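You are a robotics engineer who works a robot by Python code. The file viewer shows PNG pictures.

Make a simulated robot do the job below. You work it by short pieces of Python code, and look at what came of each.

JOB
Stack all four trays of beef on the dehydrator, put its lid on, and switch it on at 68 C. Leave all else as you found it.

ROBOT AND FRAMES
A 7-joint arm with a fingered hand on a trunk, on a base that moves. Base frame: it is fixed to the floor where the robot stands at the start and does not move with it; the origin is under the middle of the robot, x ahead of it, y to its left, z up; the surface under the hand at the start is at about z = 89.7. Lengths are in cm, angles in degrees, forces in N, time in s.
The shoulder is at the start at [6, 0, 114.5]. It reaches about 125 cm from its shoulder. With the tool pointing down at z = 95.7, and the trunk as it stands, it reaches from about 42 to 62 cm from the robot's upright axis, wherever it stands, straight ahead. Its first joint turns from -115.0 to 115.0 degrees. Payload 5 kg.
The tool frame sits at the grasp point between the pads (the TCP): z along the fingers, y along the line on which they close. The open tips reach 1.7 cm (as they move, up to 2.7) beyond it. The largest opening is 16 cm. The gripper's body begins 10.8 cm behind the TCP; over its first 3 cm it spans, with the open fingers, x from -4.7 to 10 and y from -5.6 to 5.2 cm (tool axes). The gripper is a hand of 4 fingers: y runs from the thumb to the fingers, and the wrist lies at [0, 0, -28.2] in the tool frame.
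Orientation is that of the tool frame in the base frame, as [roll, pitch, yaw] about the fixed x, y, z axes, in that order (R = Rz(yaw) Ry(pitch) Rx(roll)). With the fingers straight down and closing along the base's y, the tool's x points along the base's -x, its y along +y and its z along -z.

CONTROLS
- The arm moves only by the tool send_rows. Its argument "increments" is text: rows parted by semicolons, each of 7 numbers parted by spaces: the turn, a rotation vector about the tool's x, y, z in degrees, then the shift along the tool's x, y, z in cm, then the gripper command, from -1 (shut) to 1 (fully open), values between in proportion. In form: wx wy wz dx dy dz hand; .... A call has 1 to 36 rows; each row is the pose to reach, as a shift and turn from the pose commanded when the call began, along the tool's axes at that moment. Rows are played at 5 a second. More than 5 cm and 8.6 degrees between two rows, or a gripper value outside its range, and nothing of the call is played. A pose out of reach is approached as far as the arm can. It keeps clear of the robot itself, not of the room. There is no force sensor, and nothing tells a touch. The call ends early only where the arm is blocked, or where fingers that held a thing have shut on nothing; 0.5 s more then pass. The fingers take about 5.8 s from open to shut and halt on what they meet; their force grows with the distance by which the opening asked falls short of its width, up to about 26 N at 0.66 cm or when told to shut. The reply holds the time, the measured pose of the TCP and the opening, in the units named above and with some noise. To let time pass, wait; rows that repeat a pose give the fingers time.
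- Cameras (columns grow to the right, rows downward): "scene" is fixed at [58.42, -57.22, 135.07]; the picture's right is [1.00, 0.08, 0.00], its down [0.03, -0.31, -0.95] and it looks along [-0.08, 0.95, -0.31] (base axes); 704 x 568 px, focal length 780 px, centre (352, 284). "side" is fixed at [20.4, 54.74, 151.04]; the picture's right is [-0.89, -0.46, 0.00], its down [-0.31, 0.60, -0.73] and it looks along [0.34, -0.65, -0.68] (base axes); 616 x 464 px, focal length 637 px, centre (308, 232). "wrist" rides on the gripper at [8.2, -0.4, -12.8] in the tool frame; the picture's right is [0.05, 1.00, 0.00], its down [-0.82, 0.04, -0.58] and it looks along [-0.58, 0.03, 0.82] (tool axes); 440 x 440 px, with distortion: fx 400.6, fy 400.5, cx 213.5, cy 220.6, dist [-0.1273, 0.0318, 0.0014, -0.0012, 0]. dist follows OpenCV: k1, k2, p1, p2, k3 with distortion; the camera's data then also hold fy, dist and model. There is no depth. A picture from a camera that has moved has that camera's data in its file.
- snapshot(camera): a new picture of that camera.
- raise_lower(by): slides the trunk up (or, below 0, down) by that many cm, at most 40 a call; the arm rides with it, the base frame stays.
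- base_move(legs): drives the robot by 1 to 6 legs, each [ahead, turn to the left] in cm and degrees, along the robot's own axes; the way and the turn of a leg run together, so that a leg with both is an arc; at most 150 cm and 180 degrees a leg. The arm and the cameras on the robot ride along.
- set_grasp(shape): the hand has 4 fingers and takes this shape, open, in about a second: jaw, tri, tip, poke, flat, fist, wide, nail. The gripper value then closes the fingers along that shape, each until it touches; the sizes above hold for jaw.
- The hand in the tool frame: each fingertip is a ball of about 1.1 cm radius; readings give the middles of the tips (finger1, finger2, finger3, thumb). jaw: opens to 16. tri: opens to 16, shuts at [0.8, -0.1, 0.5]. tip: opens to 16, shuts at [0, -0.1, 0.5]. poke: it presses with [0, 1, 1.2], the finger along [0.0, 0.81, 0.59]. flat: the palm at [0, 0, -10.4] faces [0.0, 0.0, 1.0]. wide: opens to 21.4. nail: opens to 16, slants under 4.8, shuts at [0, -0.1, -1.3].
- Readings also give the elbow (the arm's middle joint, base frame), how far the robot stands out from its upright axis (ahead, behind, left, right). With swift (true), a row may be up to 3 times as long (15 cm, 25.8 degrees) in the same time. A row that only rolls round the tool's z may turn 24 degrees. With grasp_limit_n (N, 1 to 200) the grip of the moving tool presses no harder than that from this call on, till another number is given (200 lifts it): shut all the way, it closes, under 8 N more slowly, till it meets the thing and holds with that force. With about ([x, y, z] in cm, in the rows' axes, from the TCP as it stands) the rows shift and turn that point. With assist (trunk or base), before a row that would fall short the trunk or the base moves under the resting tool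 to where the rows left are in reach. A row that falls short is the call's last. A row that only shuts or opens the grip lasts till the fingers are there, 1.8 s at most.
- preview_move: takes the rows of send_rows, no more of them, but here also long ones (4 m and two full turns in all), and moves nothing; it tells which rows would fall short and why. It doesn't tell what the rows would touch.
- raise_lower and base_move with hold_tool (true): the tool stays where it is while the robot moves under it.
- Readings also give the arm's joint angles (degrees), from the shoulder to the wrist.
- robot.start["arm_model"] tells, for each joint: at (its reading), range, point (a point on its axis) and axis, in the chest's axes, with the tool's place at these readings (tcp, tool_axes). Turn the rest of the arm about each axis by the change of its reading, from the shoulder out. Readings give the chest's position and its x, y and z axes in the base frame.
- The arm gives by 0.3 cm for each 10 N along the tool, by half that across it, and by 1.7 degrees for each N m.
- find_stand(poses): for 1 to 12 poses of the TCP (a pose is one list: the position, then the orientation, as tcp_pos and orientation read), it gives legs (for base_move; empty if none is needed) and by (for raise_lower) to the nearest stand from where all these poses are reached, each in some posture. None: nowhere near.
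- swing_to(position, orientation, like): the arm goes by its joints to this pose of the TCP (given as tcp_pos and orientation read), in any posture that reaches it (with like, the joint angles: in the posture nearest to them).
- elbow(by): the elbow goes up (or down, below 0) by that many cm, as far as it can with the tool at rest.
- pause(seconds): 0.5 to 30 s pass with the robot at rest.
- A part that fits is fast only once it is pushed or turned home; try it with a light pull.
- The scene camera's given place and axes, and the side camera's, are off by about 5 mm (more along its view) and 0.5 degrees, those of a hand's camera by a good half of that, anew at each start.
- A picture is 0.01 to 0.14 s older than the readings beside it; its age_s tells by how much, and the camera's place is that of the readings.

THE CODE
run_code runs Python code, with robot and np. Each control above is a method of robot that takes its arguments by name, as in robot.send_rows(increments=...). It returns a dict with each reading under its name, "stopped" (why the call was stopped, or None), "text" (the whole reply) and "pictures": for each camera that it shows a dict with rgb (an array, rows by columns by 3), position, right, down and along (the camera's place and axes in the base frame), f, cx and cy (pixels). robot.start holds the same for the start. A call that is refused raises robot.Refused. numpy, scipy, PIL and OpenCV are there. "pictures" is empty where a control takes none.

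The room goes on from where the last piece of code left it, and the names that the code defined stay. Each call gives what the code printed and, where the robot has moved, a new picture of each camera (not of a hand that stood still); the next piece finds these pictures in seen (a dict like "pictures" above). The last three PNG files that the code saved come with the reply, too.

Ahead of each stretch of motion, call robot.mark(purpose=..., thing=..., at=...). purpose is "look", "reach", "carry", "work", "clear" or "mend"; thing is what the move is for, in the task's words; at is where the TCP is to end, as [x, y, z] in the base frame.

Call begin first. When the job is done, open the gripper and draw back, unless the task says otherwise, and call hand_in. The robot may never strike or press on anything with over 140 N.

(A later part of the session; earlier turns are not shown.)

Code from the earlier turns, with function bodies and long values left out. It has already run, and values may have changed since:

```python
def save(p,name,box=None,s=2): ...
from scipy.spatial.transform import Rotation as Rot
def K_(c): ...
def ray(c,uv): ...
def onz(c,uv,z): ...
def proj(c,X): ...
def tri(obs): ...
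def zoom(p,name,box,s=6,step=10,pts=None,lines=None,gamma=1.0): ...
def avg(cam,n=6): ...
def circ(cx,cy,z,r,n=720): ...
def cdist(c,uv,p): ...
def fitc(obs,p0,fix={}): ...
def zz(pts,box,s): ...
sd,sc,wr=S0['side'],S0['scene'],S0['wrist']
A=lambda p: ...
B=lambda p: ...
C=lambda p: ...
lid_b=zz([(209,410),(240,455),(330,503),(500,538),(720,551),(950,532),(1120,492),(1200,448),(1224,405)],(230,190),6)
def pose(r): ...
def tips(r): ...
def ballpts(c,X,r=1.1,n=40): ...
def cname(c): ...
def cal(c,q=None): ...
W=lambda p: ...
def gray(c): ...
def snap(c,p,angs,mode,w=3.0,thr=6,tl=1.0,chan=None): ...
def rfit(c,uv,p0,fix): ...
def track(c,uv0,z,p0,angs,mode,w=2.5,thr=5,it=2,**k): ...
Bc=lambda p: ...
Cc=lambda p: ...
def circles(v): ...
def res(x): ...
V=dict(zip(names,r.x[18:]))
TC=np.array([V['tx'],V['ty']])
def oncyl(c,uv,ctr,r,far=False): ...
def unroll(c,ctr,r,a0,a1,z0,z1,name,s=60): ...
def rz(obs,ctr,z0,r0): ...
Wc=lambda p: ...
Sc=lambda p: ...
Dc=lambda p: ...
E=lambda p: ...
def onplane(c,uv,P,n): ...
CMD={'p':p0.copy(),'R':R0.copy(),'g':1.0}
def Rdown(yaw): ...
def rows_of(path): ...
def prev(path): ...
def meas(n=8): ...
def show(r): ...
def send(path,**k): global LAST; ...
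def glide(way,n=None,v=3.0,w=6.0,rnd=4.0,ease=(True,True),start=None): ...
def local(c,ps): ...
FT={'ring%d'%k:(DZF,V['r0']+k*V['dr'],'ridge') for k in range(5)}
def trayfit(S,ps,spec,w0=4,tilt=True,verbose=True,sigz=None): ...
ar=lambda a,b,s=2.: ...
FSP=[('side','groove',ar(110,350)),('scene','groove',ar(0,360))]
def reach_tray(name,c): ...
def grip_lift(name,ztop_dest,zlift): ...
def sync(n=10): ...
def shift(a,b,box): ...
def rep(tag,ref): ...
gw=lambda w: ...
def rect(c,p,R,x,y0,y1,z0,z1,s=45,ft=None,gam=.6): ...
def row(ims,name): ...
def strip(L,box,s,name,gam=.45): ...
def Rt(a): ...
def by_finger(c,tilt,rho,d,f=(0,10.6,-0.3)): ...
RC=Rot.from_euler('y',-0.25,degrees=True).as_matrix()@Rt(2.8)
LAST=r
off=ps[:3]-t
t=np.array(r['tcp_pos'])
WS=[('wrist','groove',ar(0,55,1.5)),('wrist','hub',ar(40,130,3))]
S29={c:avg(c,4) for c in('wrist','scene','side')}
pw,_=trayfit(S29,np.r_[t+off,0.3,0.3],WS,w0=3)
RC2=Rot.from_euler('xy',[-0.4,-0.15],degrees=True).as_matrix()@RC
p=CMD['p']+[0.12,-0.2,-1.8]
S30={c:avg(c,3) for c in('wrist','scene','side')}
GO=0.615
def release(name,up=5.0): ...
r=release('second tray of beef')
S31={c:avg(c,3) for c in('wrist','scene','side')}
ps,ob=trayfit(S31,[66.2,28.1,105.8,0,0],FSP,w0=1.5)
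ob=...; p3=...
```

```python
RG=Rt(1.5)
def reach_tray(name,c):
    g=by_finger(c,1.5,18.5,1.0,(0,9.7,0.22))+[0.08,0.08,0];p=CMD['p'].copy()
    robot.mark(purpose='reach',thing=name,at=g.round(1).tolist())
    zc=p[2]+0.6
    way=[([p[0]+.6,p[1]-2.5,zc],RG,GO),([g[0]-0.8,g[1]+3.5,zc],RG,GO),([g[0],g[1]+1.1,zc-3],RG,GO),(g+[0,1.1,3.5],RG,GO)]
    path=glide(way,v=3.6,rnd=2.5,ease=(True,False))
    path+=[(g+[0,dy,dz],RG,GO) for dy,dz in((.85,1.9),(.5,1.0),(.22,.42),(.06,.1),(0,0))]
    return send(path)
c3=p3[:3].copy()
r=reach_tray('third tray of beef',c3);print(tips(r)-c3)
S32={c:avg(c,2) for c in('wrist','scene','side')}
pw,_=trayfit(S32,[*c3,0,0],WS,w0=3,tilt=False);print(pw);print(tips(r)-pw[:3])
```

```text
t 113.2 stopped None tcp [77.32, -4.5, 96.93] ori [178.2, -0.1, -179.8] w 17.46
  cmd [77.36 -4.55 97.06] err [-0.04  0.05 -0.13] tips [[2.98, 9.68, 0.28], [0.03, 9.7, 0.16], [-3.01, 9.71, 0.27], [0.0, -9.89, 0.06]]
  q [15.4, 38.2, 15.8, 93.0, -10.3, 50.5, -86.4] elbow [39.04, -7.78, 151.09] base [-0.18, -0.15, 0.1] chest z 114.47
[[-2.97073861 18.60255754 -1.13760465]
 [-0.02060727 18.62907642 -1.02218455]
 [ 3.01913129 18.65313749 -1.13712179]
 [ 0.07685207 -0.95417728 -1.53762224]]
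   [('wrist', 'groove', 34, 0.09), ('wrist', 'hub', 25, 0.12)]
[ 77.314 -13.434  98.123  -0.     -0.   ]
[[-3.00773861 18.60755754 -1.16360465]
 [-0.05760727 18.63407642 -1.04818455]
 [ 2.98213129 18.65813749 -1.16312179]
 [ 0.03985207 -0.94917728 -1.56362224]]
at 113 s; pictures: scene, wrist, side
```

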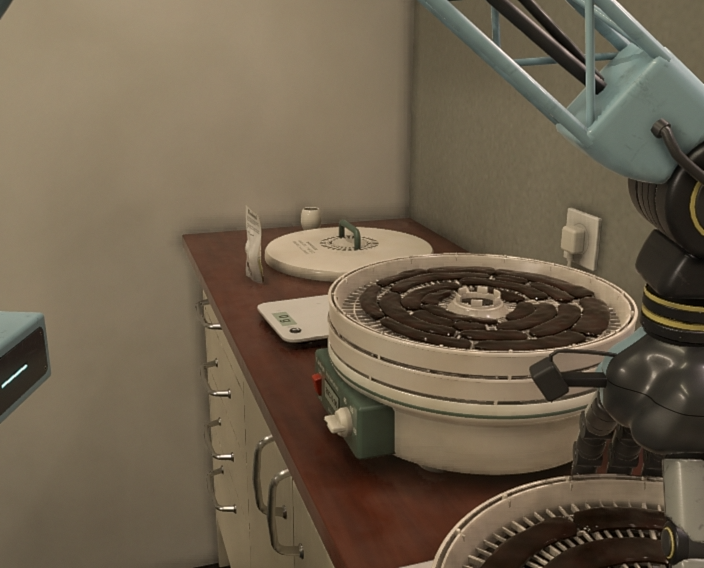

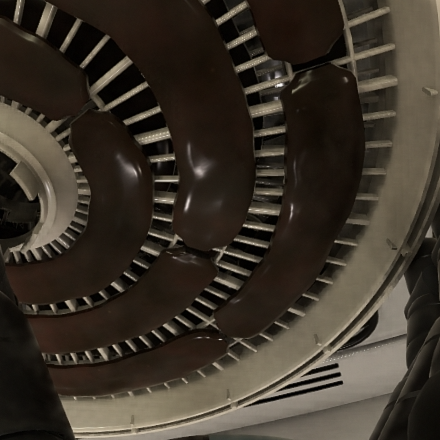

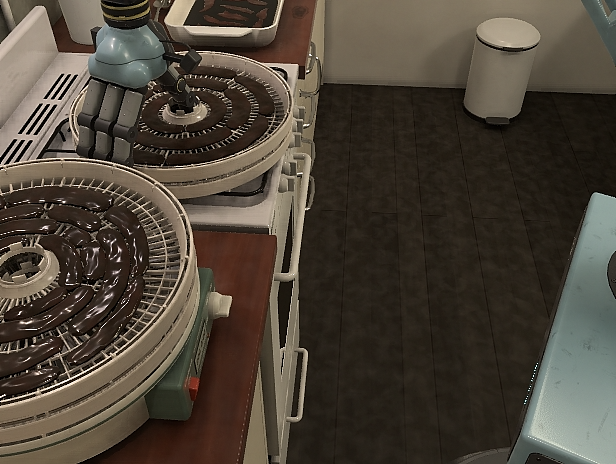

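```python
p=CMD['p']+[0,-0.2,0.03]
r=send([(p,RG,GO)]+[(p,RG,-1)]*3)
S33={c:avg(c,2) for c in('wrist','scene','side')};R33=LAST
def bestfit(S,spec,c,dys,dzs=(0,),tilts=(0,)):
    best=None
    for dy in dys:
      for dz in dzs:
        for tl in tilts:
            try: ps,ob=trayfit(S,[c[0],c[1]+dy,c[2]+dz,tl,0],spec,w0=2,verbose=False)
            except Exception: continue
            sc_=sum((np.abs(cdist(local(cal(S[n]),ps),uv,np.array([0,0,FT[f][0],FT[f][1]])))<.4).sum() for n,f,uv in ob)
            if best is None or sc_>best[0]: best=(sc_,ps)
    return best[1],best[0]
PSP3=[('side','groove',ar(150,290)),('scene','groove',ar(100,170))]+WS
ps,n=bestfit(S33,PSP3,c3,(0,-.3,-.6,-.9,-1.2,-1.5),(0,.2));print(ps,n);print(tips(r)-ps[:3])
```

```text
t 117.3 stopped None tcp [77.31, -4.57, 97.15] ori [178.0, 0.0, -179.8] w 14.99
  cmd [77.36 -4.75 97.09] err [-0.05  0.18  0.06] tips [[2.95, 8.87, 0.68], [0.03, 9.22, 0.52], [-2.98, 9.0, 0.52], [0.03, -7.45, 0.64]]
  q [15.7, 38.1, 15.9, 93.0, -10.1, 50.4, -86.6] elbow [38.95, -7.98, 151.58] base [-0.18, -0.15, 0.1] chest z 114.47
[ 77.285 -13.586  98.12    0.125  -0.053] 136
[[-2.95600808 17.89397672 -1.34002723]
 [-0.03722737 18.2483702  -1.16790987]
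 [ 2.97352177 18.03901241 -1.17558776]
 [ 0.02091173  1.59281452 -1.86961138]]
at 117 s; pictures: scene, wrist, side
```

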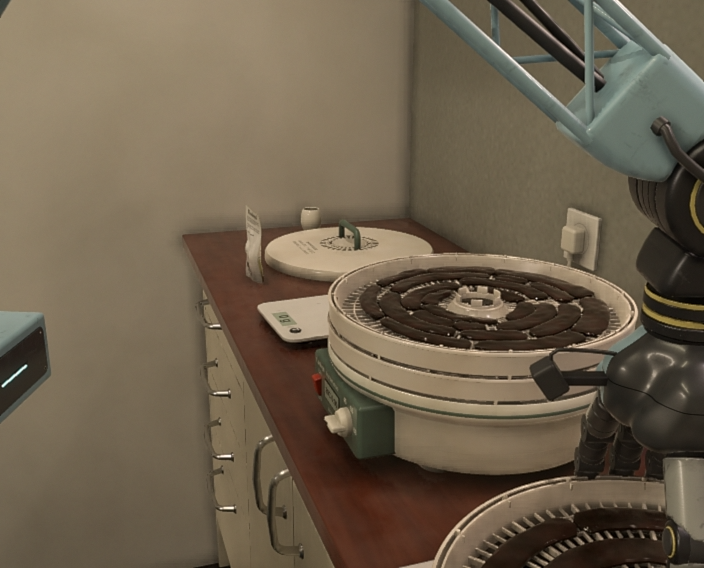

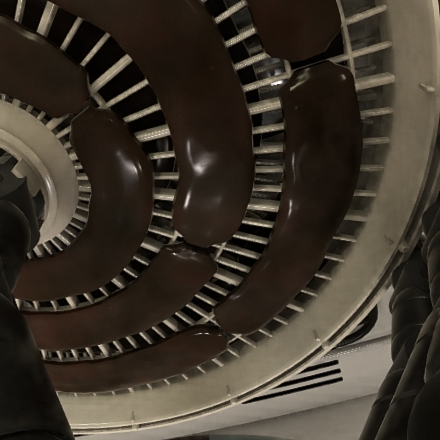

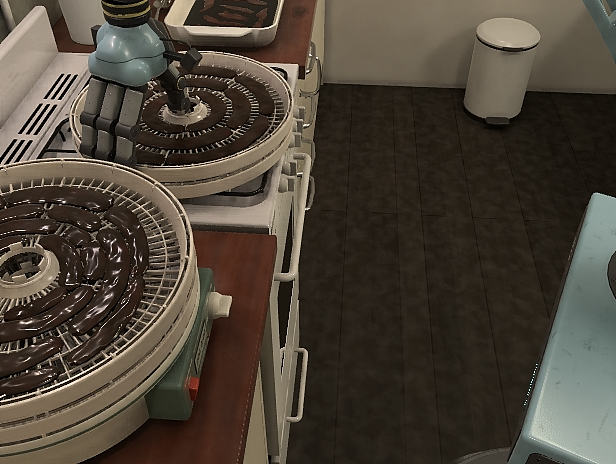

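```python
robot.mark(purpose='carry',thing='third tray of beef',at=[66.2,37.2,107.5])
p=CMD['p'].copy()
r=send(glide([(p+[0,0,2.0],RG,-1)],n=6))
S34={c:avg(c,1) for c in('wrist','scene','side')};R34=LAST
s1,s2=shift(S33['wrist'],S34['wrist'],(30,110,90,260)),shift(S33['wrist'],S34['wrist'],(340,150,436,330));print(s1,s2)
t=np.array(r['tcp_pos'])
ps,n=bestfit(S34,PSP3,t+[0,-9.0,0.95],(0,-.2),(0,-.3,-.6,-1),(0,1.5,3));print(ps,n,ps[:3]-t);print(tips(r)-ps[:3])
```

```text
t 119.2 stopped None tcp [77.39, -4.63, 98.96] ori [178.4, -0.2, -179.8] w 14.93
  cmd [77.36 -4.75 99.09] err [ 0.03  0.12 -0.13] tips [[2.95, 8.87, 0.68], [0.03, 9.22, 0.52], [-3.02, 8.9, 0.61], [0.03, -7.45, 0.64]]
  q [15.6, 36.9, 16.1, 92.3, -10.1, 52.6, -86.6] elbow [38.41, -7.9, 152.18] base [-0.18, -0.15, 0.1] chest z 114.47
[-0.5600000023841858, -0.49000000953674316] [-0.8500000238418579, 0.20000000298023224]
[ 77.252 -13.702  99.918   0.133  -0.159] 120 [-0.138 -9.072  0.958]
[[-2.84448853 17.94717168 -1.37976989]
 [ 0.07486262 18.30276036 -1.22025343]
 [ 3.12558804 17.99604522 -1.32979915]
 [ 0.13097396  1.6427047  -1.8056568 ]]
at 119 s; pictures: scene, wrist, side
```

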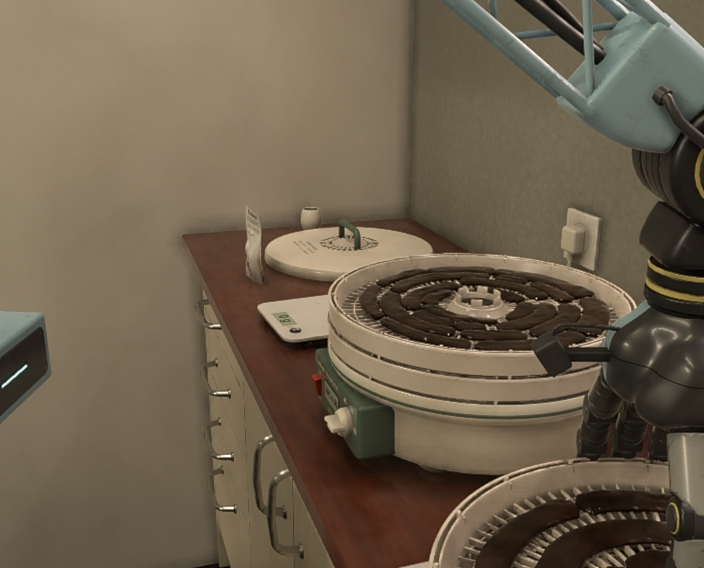

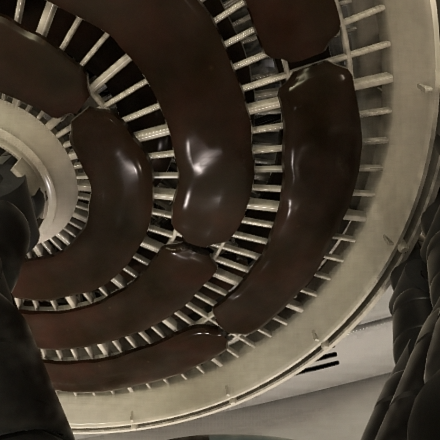

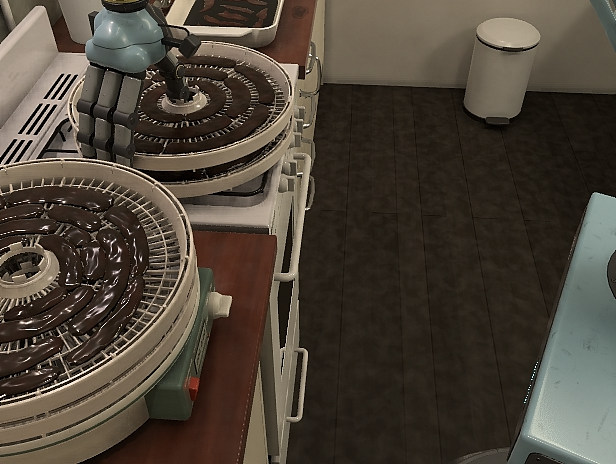

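```python
def carry(off,dest):
    p=CMD['p'].copy();R=CMD['R'].copy();tgt=np.array(dest)+[0.1,0.1,0]-off;zc=tgt[2]+2.8
    return send(glide([([p[0]-.3,p[1]+1.2,zc],R,-1),([tgt[0]+.4,tgt[1]-1.5,zc],R,-1),(tgt+[0,0,1.7],R,-1)],v=2.7,rnd=3.5))
def hover(off):
    S={c:avg(c,3) for c in('wrist','scene','side')};t=np.array(LAST['tcp_pos'])
    pw,_=trayfit(S,np.r_[t+off,0.2,0.1],WS,w0=3)
    ps,n=bestfit(S,[('side','groove',ar(110,350,1)),('scene','groove',np.r_[ar(150,220),ar(-30,30)])],pw[:3]-[0.03,.17,0.05],(0,-.12,.12),(0,-.1,.1),(pw[3],))
    print('wrist',pw,'fixed',ps,n);return S,ps
off=ps[:3]-t+[0.08,0,0]
r=carry(off,[66.23,28.08,108.48])
S35,ps=hover(off)
print(shift(S34['wrist'],S35['wrist'],(30,110,90,260)),shift(S34['wrist'],S35['wrist'],(340,150,436,330)))
```

```text
t 124.4 stopped None tcp [66.3, 37.29, 109.14] ori [178.5, -0.2, -179.9] w 14.93
  cmd [ 66.39  37.25 109.22] err [-0.09  0.04 -0.08] tips [[2.95, 8.87, 0.68], [0.03, 9.22, 0.52], [-3.02, 8.9, 0.61], [0.03, -7.45, 0.64]]
  q [-16.2, 30.7, 21.1, 89.7, -10.5, 61.0, -50.5] elbow [33.46, 9.79, 155.19] base [-0.18, -0.15, 0.1] chest z 114.52
   [('wrist', 'groove', 35, 0.01), ('wrist', 'hub', 23, 0.11)]
wrist [ 66.3    28.285 110.121  -0.246   0.11 ] fixed [ 66.232  28.187 110.069  -0.297   0.161] 219
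[-0.029999999329447746, 0.03999999910593033] [-0.1599999964237213, 0.4699999988079071]
at 124 s; pictures: scene, wrist, side
```

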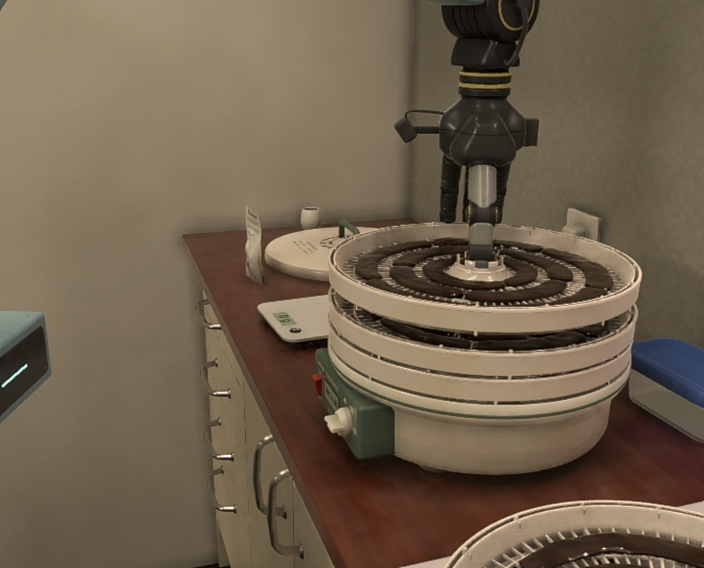

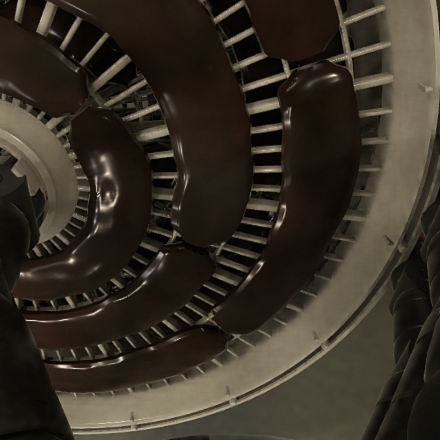

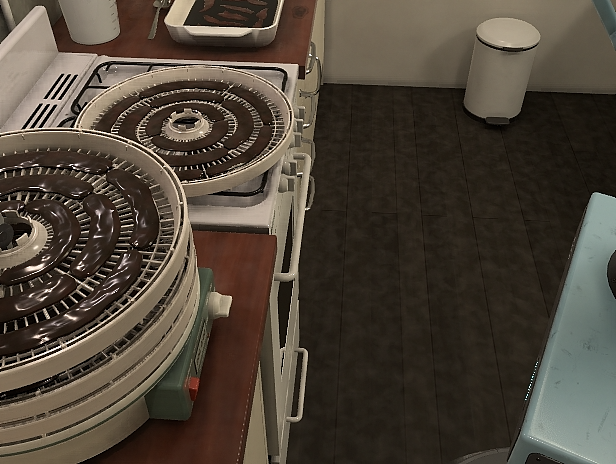

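```python
p=CMD['p']+[0,-0.12,-1.67]
r=send(glide([(p,Rt(1.7),-1)],n=5))
r=release('third tray of beef')
S36={c:avg(c,4) for c in('wrist','scene','side')}
FSP2=[('side','groove',ar(110,350,1)),('scene','groove',np.r_[ar(150,220),ar(-30,30)])]
print('placed',bestfit(S36,FSP2,[66.23,28.05,108.47],(0,-.15,.15)))
p4,n=bestfit(S36,[('side','groove',ar(160,400)),('scene','groove',ar(60,170))],[77.45,-13.6,95.37],(0,-.2,.2));print('next',p4,n)
zoom(S36['side'],'a.png',(40,40,320,220),5,pts=[proj(cal(sd),circ(*p4[:3],V['rg'],90))])
zoom(S36['side'],'b.png',(140,90,235,160),13,gamma=.7)
```

```text
t 125.7 stopped None tcp [66.34, 37.13, 107.49] ori [178.4, -0.2, -179.9] w 15.12
  cmd [ 66.39  37.13 107.55] err [-0.05 -0.   -0.06] tips [[2.95, 8.87, 0.68], [-0.07, 9.31, 0.49], [-3.02, 8.9, 0.61], [0.03, -7.45, 0.64]]
  q [-16.2, 31.4, 20.9, 90.8, -10.8, 59.3, -50.4] elbow [33.78, 9.63, 155.17] base [-0.18, -0.15, 0.1] chest z 114.52
t 129.1 stopped None tcp [66.31, 37.84, 112.64] ori [178.4, -0.2, -179.9] w 17.11
  cmd [ 66.39  37.93 112.55] err [-0.08 -0.09  0.09] tips [[3.01, 9.72, 0.32], [0.02, 9.72, 0.31], [-3.04, 9.69, 0.3], [-0.01, -9.89, 0.14]]
  q [-16.4, 29.5, 21.6, 87.2, -10.0, 64.6, -50.5] elbow [32.64, 9.29, 156.18] base [-0.18, -0.15, 0.1] chest z 114.52
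placed (array([ 66.157,  28.003, 108.464,  -0.076,  -0.006]), np.int64(227))
next [ 77.207 -13.4    95.407   0.102   0.007] 131
at 129 s; pictures: scene, wrist, side, a.png, b.png
```

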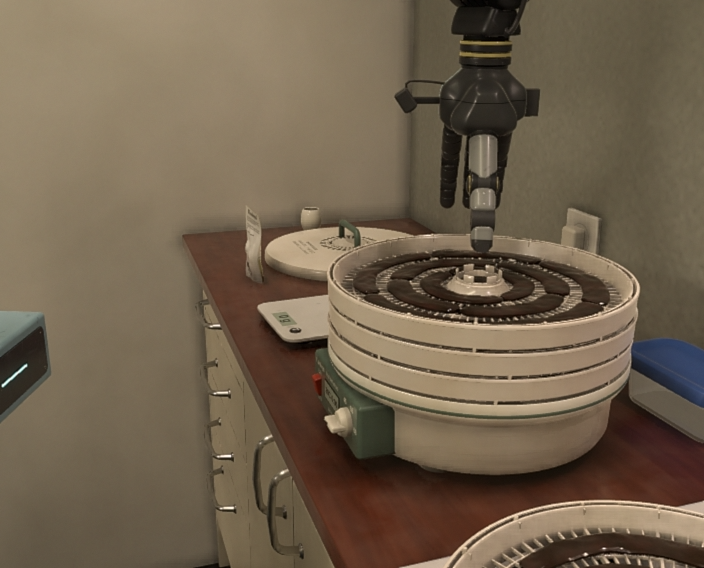

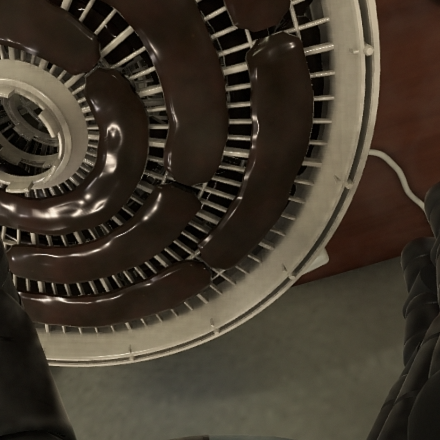

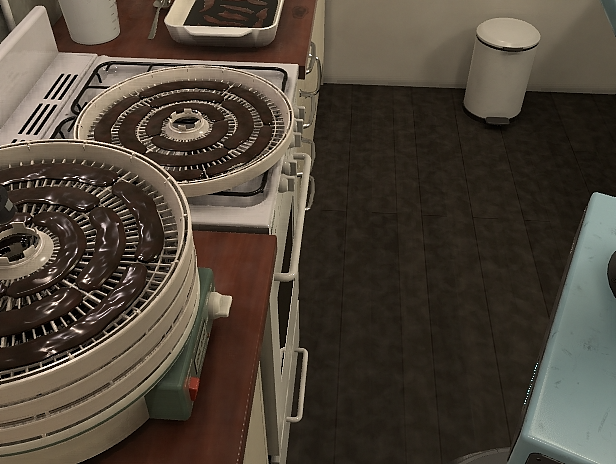

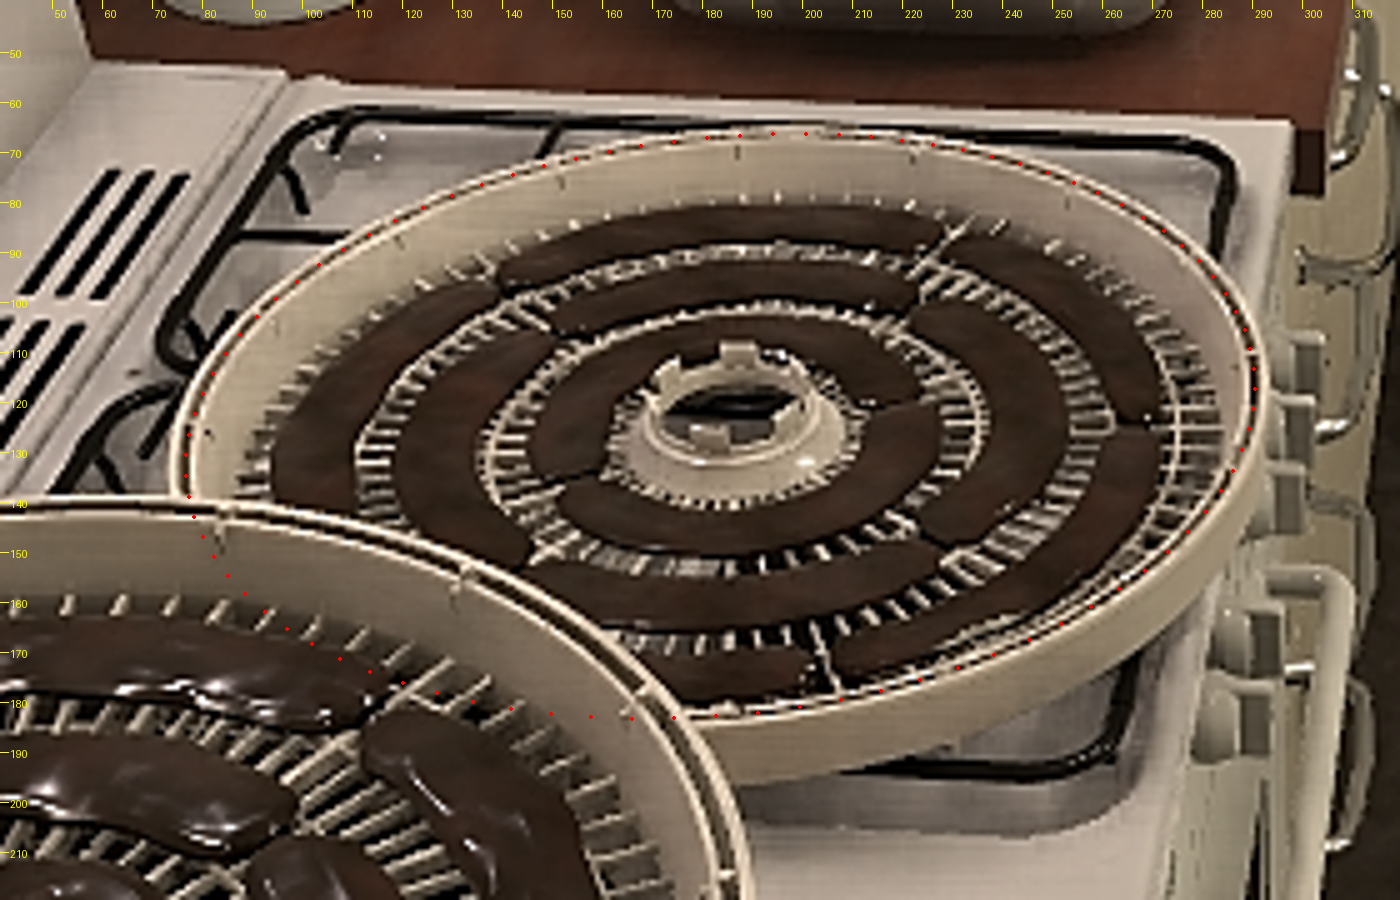

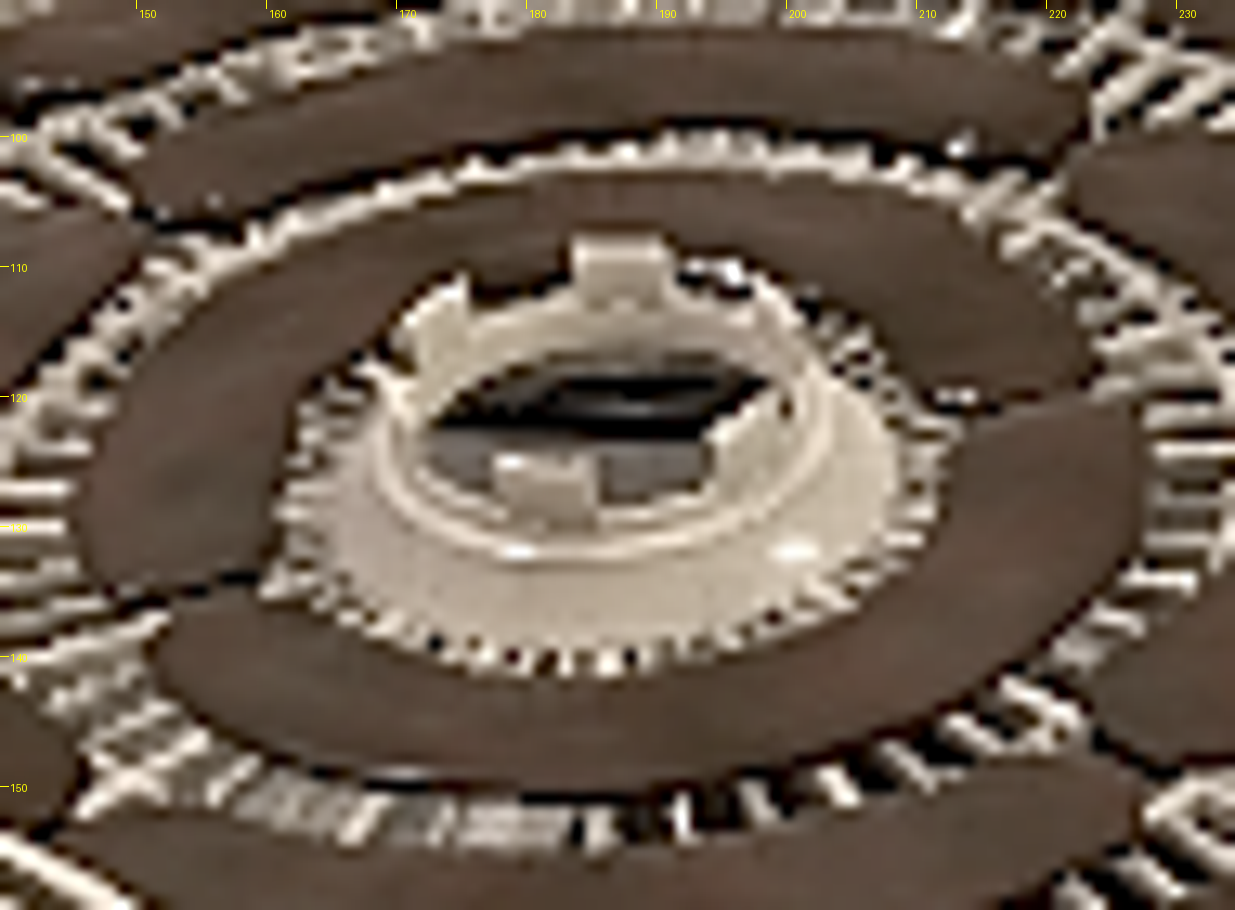

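```python
nrm=np.array([np.cos(np.radians(22.7)),np.sin(np.radians(22.7)),0]);lat=np.array([-nrm[1],nrm[0],0])
for z in(92.0,92.4):
    X=onz(cal(sd),[(185,122.3),(190,119),(250,193.5),(200,65),(82,113),(72,117)],z);print(z,((X-p4[:3])@lat).round(2),((X-p4[:3])@nrm).round(2))
```

```text
92.0 [ -3.83  -4.88  13.74 -23.3   -5.18  -3.84] [  1.37   0.76 -12.12   2.86  19.38  20.63]
92.4 [ -3.23  -4.27  14.22 -22.57  -4.57  -3.23] [  1.19   0.58 -12.21   2.67  19.07  20.32]
at 129 s; pictures: none, as the robot has not moved
```

```python
c4=p4[:3].copy()
r=reach_tray('fourth tray of beef',c4+[0,-0.12,0]);print(tips(r)-c4)
if abs(r['tcp_pos'][2]-CMD['p'][2])<0.25 and not r['stopped']:
    p=CMD['p']+[0,-0.08,0]
    r=send([(p,RG,-1)]*3)
S37={c:avg(c,2) for c in('wrist','scene','side')};R37=LAST
PSP4=[('side','groove',ar(165,290)),('scene','groove',ar(105,165))]+WS
ps,n=bestfit(S37,PSP4,c4,(0,-.3,-.6,-.9,-1.2,-1.5),(0,.2));print(ps,n);print(tips(r)-ps[:3])
```

```text
t 134.1 stopped None tcp [77.2, -4.74, 94.47] ori [178.4, 0.1, -179.9] w 17.32
  cmd [77.29 -4.64 94.37] err [-0.09 -0.1   0.1 ] tips [[3.01, 9.72, 0.32], [0.02, 9.72, 0.31], [-3.04, 9.69, 0.3], [-0.03, -9.78, 0.03]]
  q [14.6, 39.8, 14.5, 93.9, -10.3, 47.9, -86.5] elbow [40.44, -7.66, 150.32] base [-0.18, -0.15, 0.1] chest z 114.52
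[[-3.03387979 18.37987715 -0.99073027]
 [-0.04390586 18.38481643 -0.97551566]
 [ 3.01612166 18.35988962 -0.96101651]
 [ 0.04059004 -1.1152811  -1.24000911]]
t 138.3 stopped None tcp [77.22, -4.84, 94.3] ori [178.4, 0.1, -179.8] w 14.84
  cmd [77.29 -4.72 94.37] err [-0.07 -0.12 -0.07] tips [[3.04, 8.67, 0.81], [-0.01, 8.92, 0.51], [-2.99, 8.67, 0.65], [-0.01, -7.67, 0.6]]
  q [14.7, 39.8, 14.5, 93.8, -10.3, 47.9, -86.6] elbow [40.18, -8.06, 150.27] base [-0.18, -0.15, 0.1] chest z 114.52
[ 77.264 -13.964  95.415  -0.127   0.093] 130
[[-3.1133173  17.80257518 -1.68790852]
 [-0.06471918 18.05474435 -1.37572229]
 [ 2.91637324 17.81915537 -1.51744681]
 [-0.00587514  1.47382987 -1.92890635]]
at 138 s; pictures: scene, wrist, side
```

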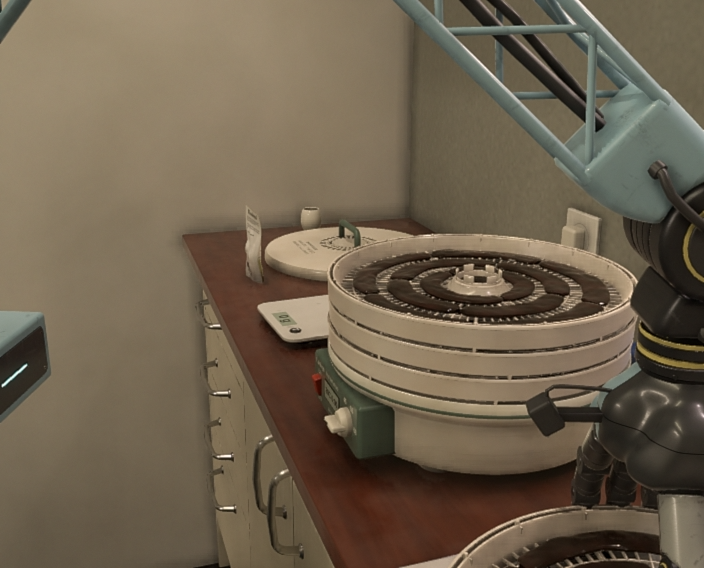

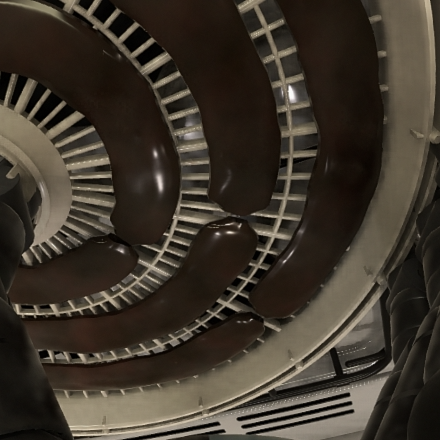

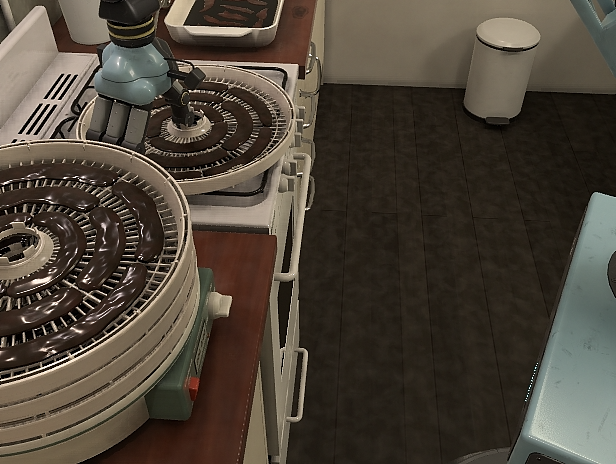

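```python
robot.mark(purpose='carry',thing='fourth tray of beef',at=[66.3,37.2,110.1])
p=CMD['p'].copy()
r=send(glide([(p+[0,0,2.0],RG,-1)],n=5))
S38={c:avg(c,1) for c in('wrist','scene','side')};R38=LAST
s1,s2=shift(S37['wrist'],S38['wrist'],(30,110,75,260)),shift(S37['wrist'],S38['wrist'],(340,120,436,290));print(s1,s2)
t=np.array(r['tcp_pos'])
ps,n=bestfit(S38,PSP4,t+[0,-9.12,1.1],(0,-.2),(0,-.3,-.6,-1),(0,1.5,3));print(ps,n,ps[:3]-t);print(tips(r)-ps[:3])
```

```text
t 139.8 stopped None tcp [77.35, -4.8, 96.12] ori [178.1, 0.0, -179.9] w 14.83
  cmd [77.29 -4.72 96.37] err [ 0.06 -0.08 -0.25] tips [[3.04, 8.67, 0.81], [-0.01, 8.92, 0.51], [-2.99, 8.67, 0.65], [-0.01, -7.67, 0.6]]
  q [15.1, 38.5, 15.0, 93.4, -9.8, 49.5, -87.0] elbow [39.13, -7.73, 151.13] base [-0.18, -0.15, 0.1] chest z 114.52
[0.23000000417232513, -0.8199999928474426] [-0.3100000023841858, -0.05999999865889549]
[ 77.267 -14.022  97.179   0.706  -0.168] 130 [-0.083 -9.222  1.059]
[[-2.97216592 17.90877003 -1.58109928]
 [ 0.0774107  18.15400892 -1.27297542]
 [ 3.05783416 17.91398954 -1.42118724]
 [ 0.10634457  1.57613905 -1.91297035]]
at 140 s; pictures: scene, wrist, side
```

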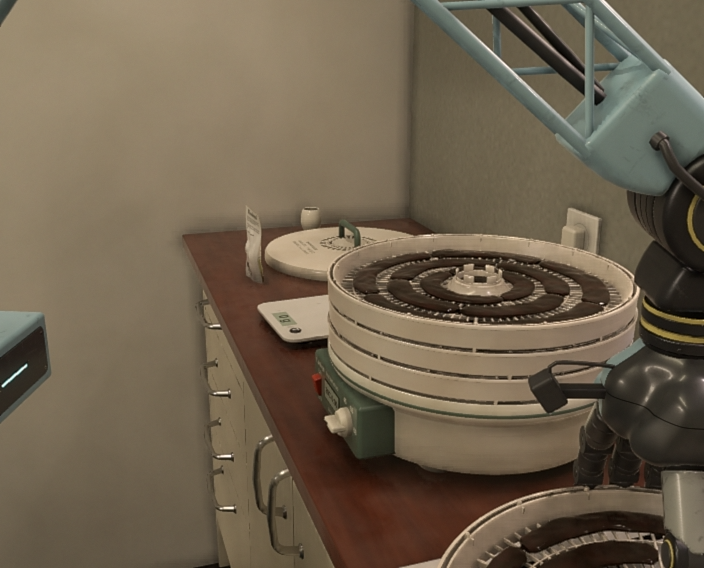

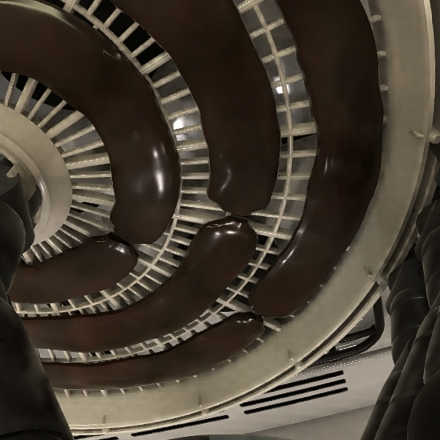

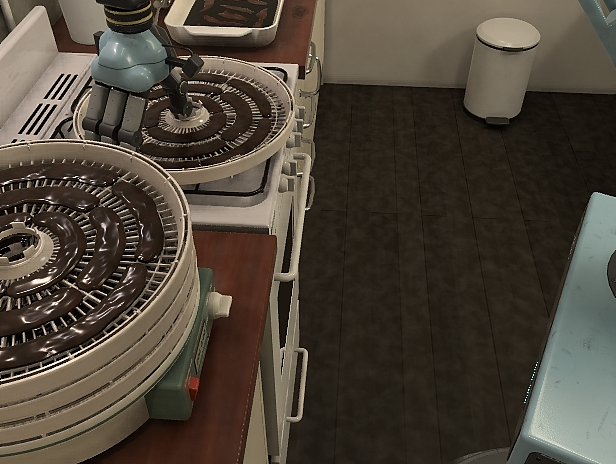

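```python
off=np.array([0.0,-9.15,1.08])
r=carry(off,[66.18,28.02,111.17])
S39,ps=hover(off)
print(shift(S38['wrist'],S39['wrist'],(30,110,75,260)),shift(S38['wrist'],S39['wrist'],(340,120,436,290)))
```

```text
t 145.4 stopped None tcp [66.26, 37.38, 111.9] ori [178.4, 0.0, -179.9] w 14.82
  cmd [ 66.28  37.27 111.79] err [-0.02  0.11  0.11] tips [[3.06, 8.63, 0.75], [-0.01, 8.92, 0.51], [-2.99, 8.67, 0.65], [-0.01, -7.67, 0.6]]
  q [-15.4, 29.4, 22.5, 88.5, -10.7, 63.3, -50.2] elbow [32.47, 9.0, 156.26] base [-0.18, -0.15, 0.1] chest z 114.52
   [('wrist', 'groove', 34, 0.08), ('wrist', 'hub', 23, 0.14)]
wrist [ 66.077  28.153 112.916   0.209   0.186] fixed [ 66.16   28.014 112.767   0.235   0.191] 201
[0.3199999928474426, -0.23000000417232513] [0.23000000417232513, 0.7599999904632568]
at 145 s; pictures: scene, wrist, side
```

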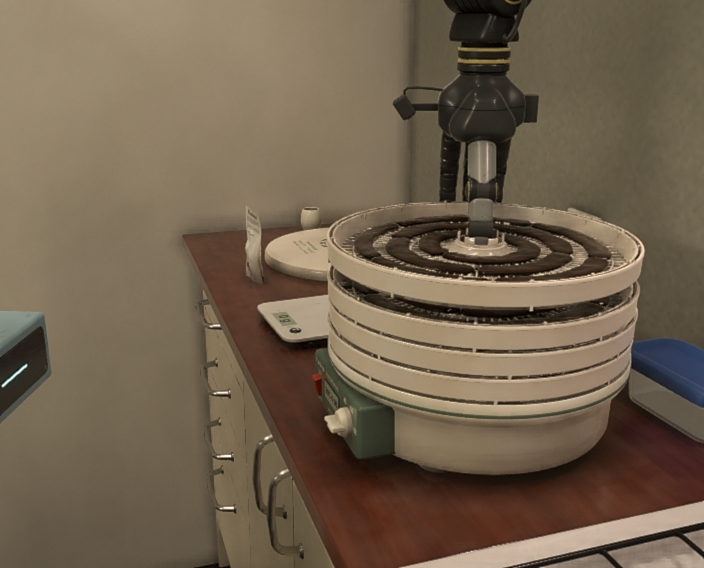

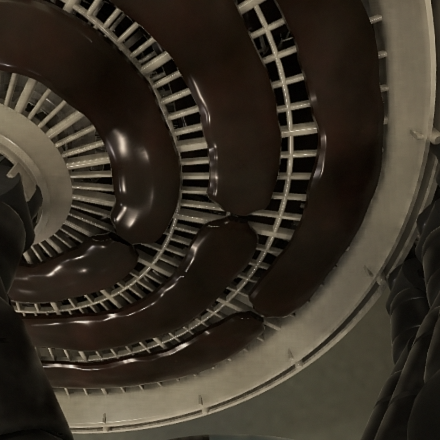

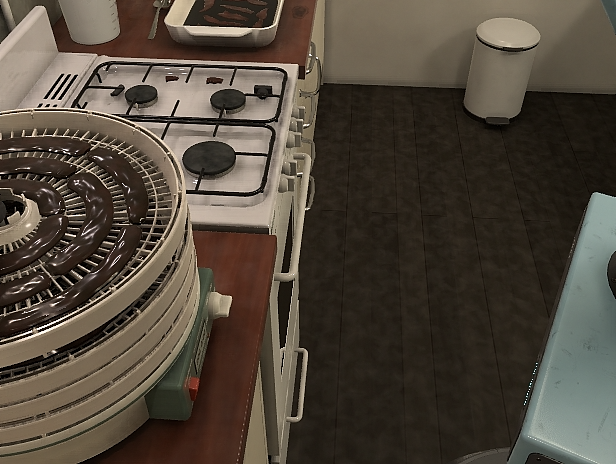

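```python
p=CMD['p']+[0.05,0.03,-1.65]
r=send(glide([(p,Rt(1.4),-1)],n=5))
r=release('fourth tray of beef')
S40={c:avg(c,6) for c in('wrist','scene','side')};R40=LAST
FSP2=[('side','groove',ar(110,350,1)),('scene','groove',np.r_[ar(155,215),ar(-25,25)])]
top4,n=bestfit(S40,FSP2,[66.18,28.02,111.17],(0,-.15,.15));print('placed',top4,n)
print('wrist',trayfit(S40,top4+[0,.15,0,0,0],[('wrist','groove',ar(0,110,1.5)),('wrist','hub',ar(40,170,3))],w0=3,tilt=False)[0])
zoom(S40['side'],'a.png',(80,50,310,210),6,gamma=.7)
```

```text
t 146.7 stopped None tcp [66.33, 37.29, 110.17] ori [178.6, 0.1, -179.8] w 14.86
  cmd [ 66.33  37.3  110.14] err [ 0.   -0.01  0.03] tips [[3.06, 8.63, 0.75], [-0.03, 9.01, 0.65], [-2.99, 8.67, 0.65], [-0.01, -7.67, 0.6]]
  q [-15.7, 30.3, 22.2, 89.4, -11.3, 61.9, -49.8] elbow [32.96, 9.34, 155.63] base [-0.18, -0.15, 0.1] chest z 114.52
t 150.6 stopped None tcp [66.11, 38.05, 115.3] ori [178.6, 0.1, -179.8] w 17.38
  cmd [ 66.33  38.1  115.14] err [-0.22 -0.05  0.16] tips [[3.05, 9.72, 0.16], [0.01, 9.72, 0.25], [-2.94, 9.72, 0.35], [0.0, -9.93, 0.07]]
  q [-16.1, 28.6, 22.8, 85.4, -10.5, 67.4, -49.9] elbow [32.01, 9.36, 156.77] base [-0.18, -0.15, 0.1] chest z 114.52
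placed [ 66.216  27.961 111.164  -0.086   0.   ] 205
   [('wrist', 'groove', 73, 0.18), ('wrist', 'hub', 39, 0.24)]
wrist [ 66.269  27.952 111.206  -0.     -0.   ]
at 151 s; pictures: scene, wrist, side, a.png
```

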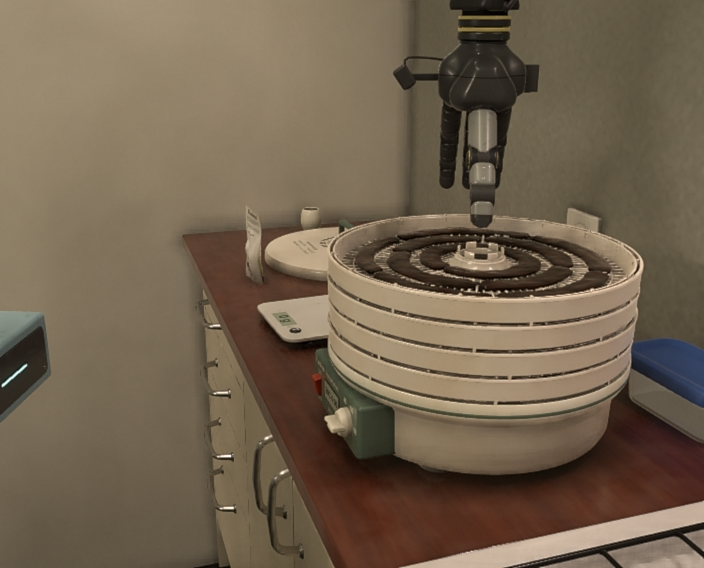

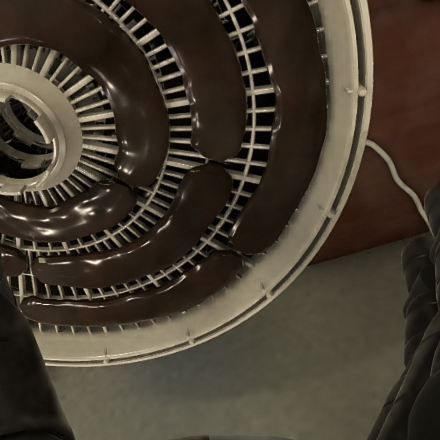

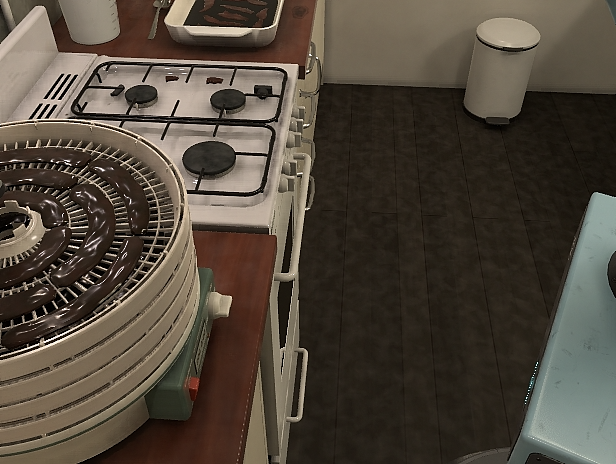

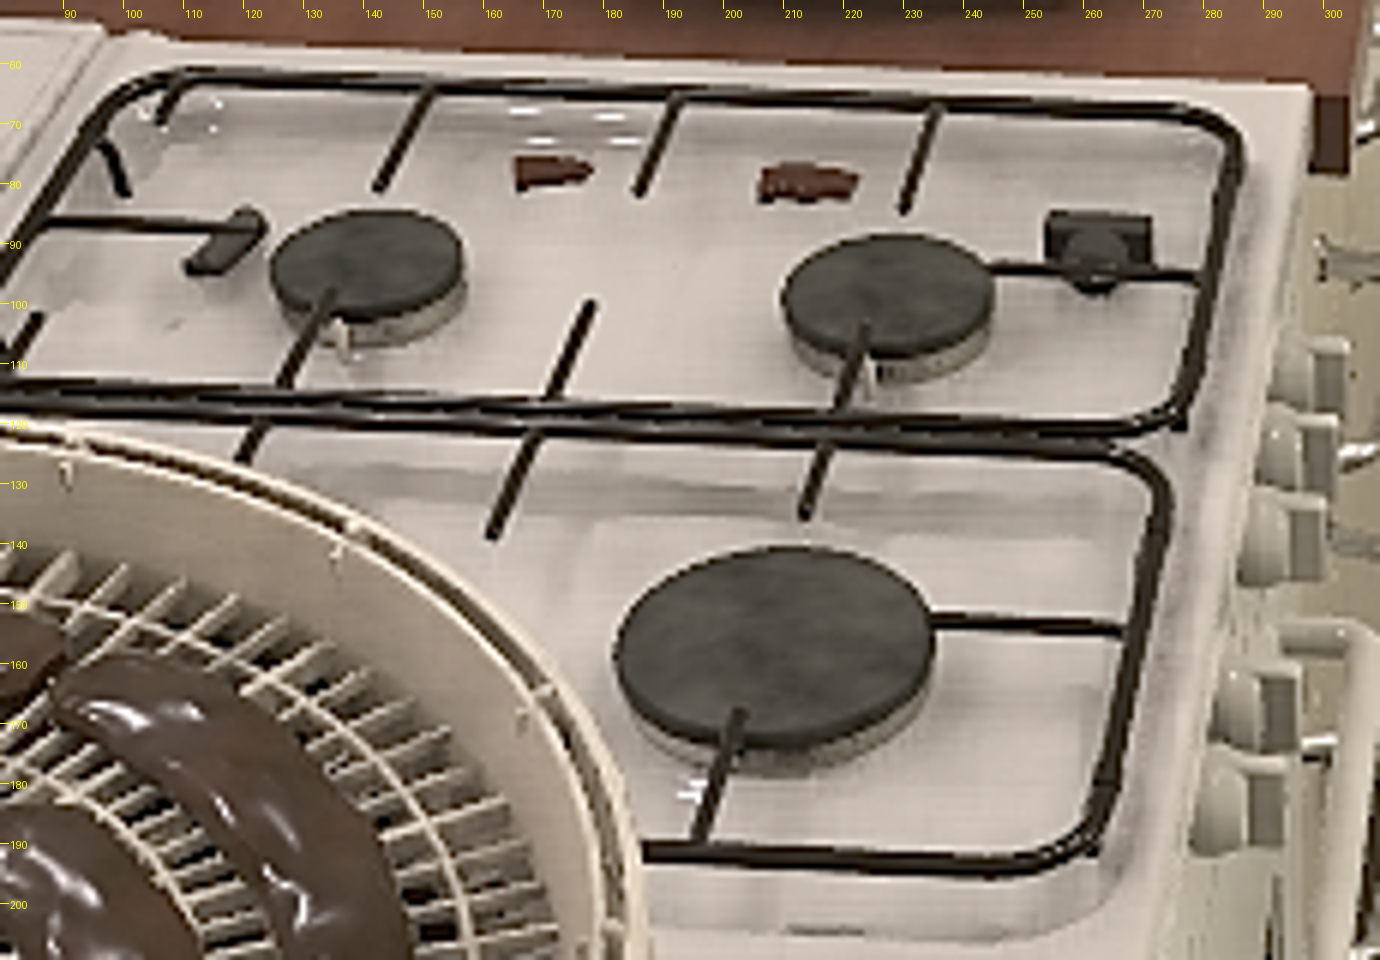

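```python
csd,csc=cal(sd),cal(sc)
print('scraps',((onz(csd,[(171,78),(214,80)],89.7)-np.r_[TC,0])@np.c_[nrm,lat]).round(1))
for z in (88.5,89,89.7,90.5,91):
    a=onz(csc,[(339,567),(250,381),(183,235)],z);b=onz(csd,[A((1103,235)),A((958,1130))],z)
    print(z,(a@nrm).round(2),(b@nrm).round(2))
print('wall',onz(csc,[(410,218),(183,235)],89.7)@np.c_[nrm,lat])
for z in (89,89.7,90.5):
    pl,e=fitc([(csc,lid_b)],[50,90,z,17],fix={2:z});print(pl.round(2),e)
for z in (92,92.5,93):
    a=onz(csc,[C((764,355)),C((669,284))],z);print(z,a.round(1).tolist(),a.mean(0).round(2),np.linalg.norm(a[1]-a[0]).round(1),np.degrees(np.arctan2(*(a[1]-a[0])[[1,0]])).round(1))
zoom(S40['side'],'a.png',(400,380,616,464),6,gamma=.5)
for z in(10,20,30,40): 
    X=onz(csd,[(455,463),(475,452),(510,448)],z);print(z,X.round(1).tolist(),np.linalg.norm(X[:,:2],axis=1).round(1))
eul=lambda R: Rot.from_matrix(R).as_euler('xyz',degrees=True).round(1).tolist()
print(robot.find_stand(poses=[[45,99,97]+eul(Rdown(18)),[45,99,122]+eul(Rdown(18)),[66.2,28,118]+eul(Rdown(18))])['text'])
```

```text
scraps [[  7.8 -22.5]
 [ -0.4 -22.4]]
88.5 [49.37 49.32 49.84] [49.73 49.52]
89 [49.18 49.13 49.64] [49.65 49.44]
89.7 [48.92 48.86 49.37] [49.54 49.33]
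90.5 [48.61 48.56 49.06] [49.42 49.21]
91 [48.42 48.37 48.87] [49.34 49.13]
wall [[104.77154155  99.49712919]
 [ 49.37236118  99.24835656]]
[ 45.64 100.37  89.    17.68] 0.3818804409009202
[45.83 97.97 89.7  17.4 ] 0.38188044089704365
[46.05 95.21 90.5  17.1 ] 0.38188044089684736
92 [[47.7, 94.8, 92.0], [43.7, 103.8, 92.0]] [45.72 99.32 92.  ] 9.8 114.2
92.5 [[47.9, 93.1, 92.5], [43.9, 101.9, 92.5]] [45.87 97.49 92.5 ] 9.7 114.2
93 [[48.0, 91.3, 93.0], [44.0, 100.0, 93.0]] [46.02 95.66 93.  ] 9.6 114.2
10 [[23.0, -25.9, 10.0], [19.6, -30.8, 10.0], [12.5, -35.6, 10.0]] [34.7 36.5 37.7]
20 [[22.8, -20.2, 20.0], [19.7, -24.7, 20.0], [13.1, -29.2, 20.0]] [30.5 31.6 32. ]
30 [[22.7, -14.5, 30.0], [19.8, -18.7, 30.0], [13.7, -22.8, 30.0]] [26.9 27.2 26.6]
40 [[22.5, -8.8, 40.0], [19.9, -12.6, 40.0], [14.3, -16.4, 40.0]] [24.2 23.5 21.7]
legs: [[0.0, 76.0], [30.92, 0.0], [0.0, -76.0]]
by: 20.0
at 151 s; pictures: scene, wrist, side, a.png
```

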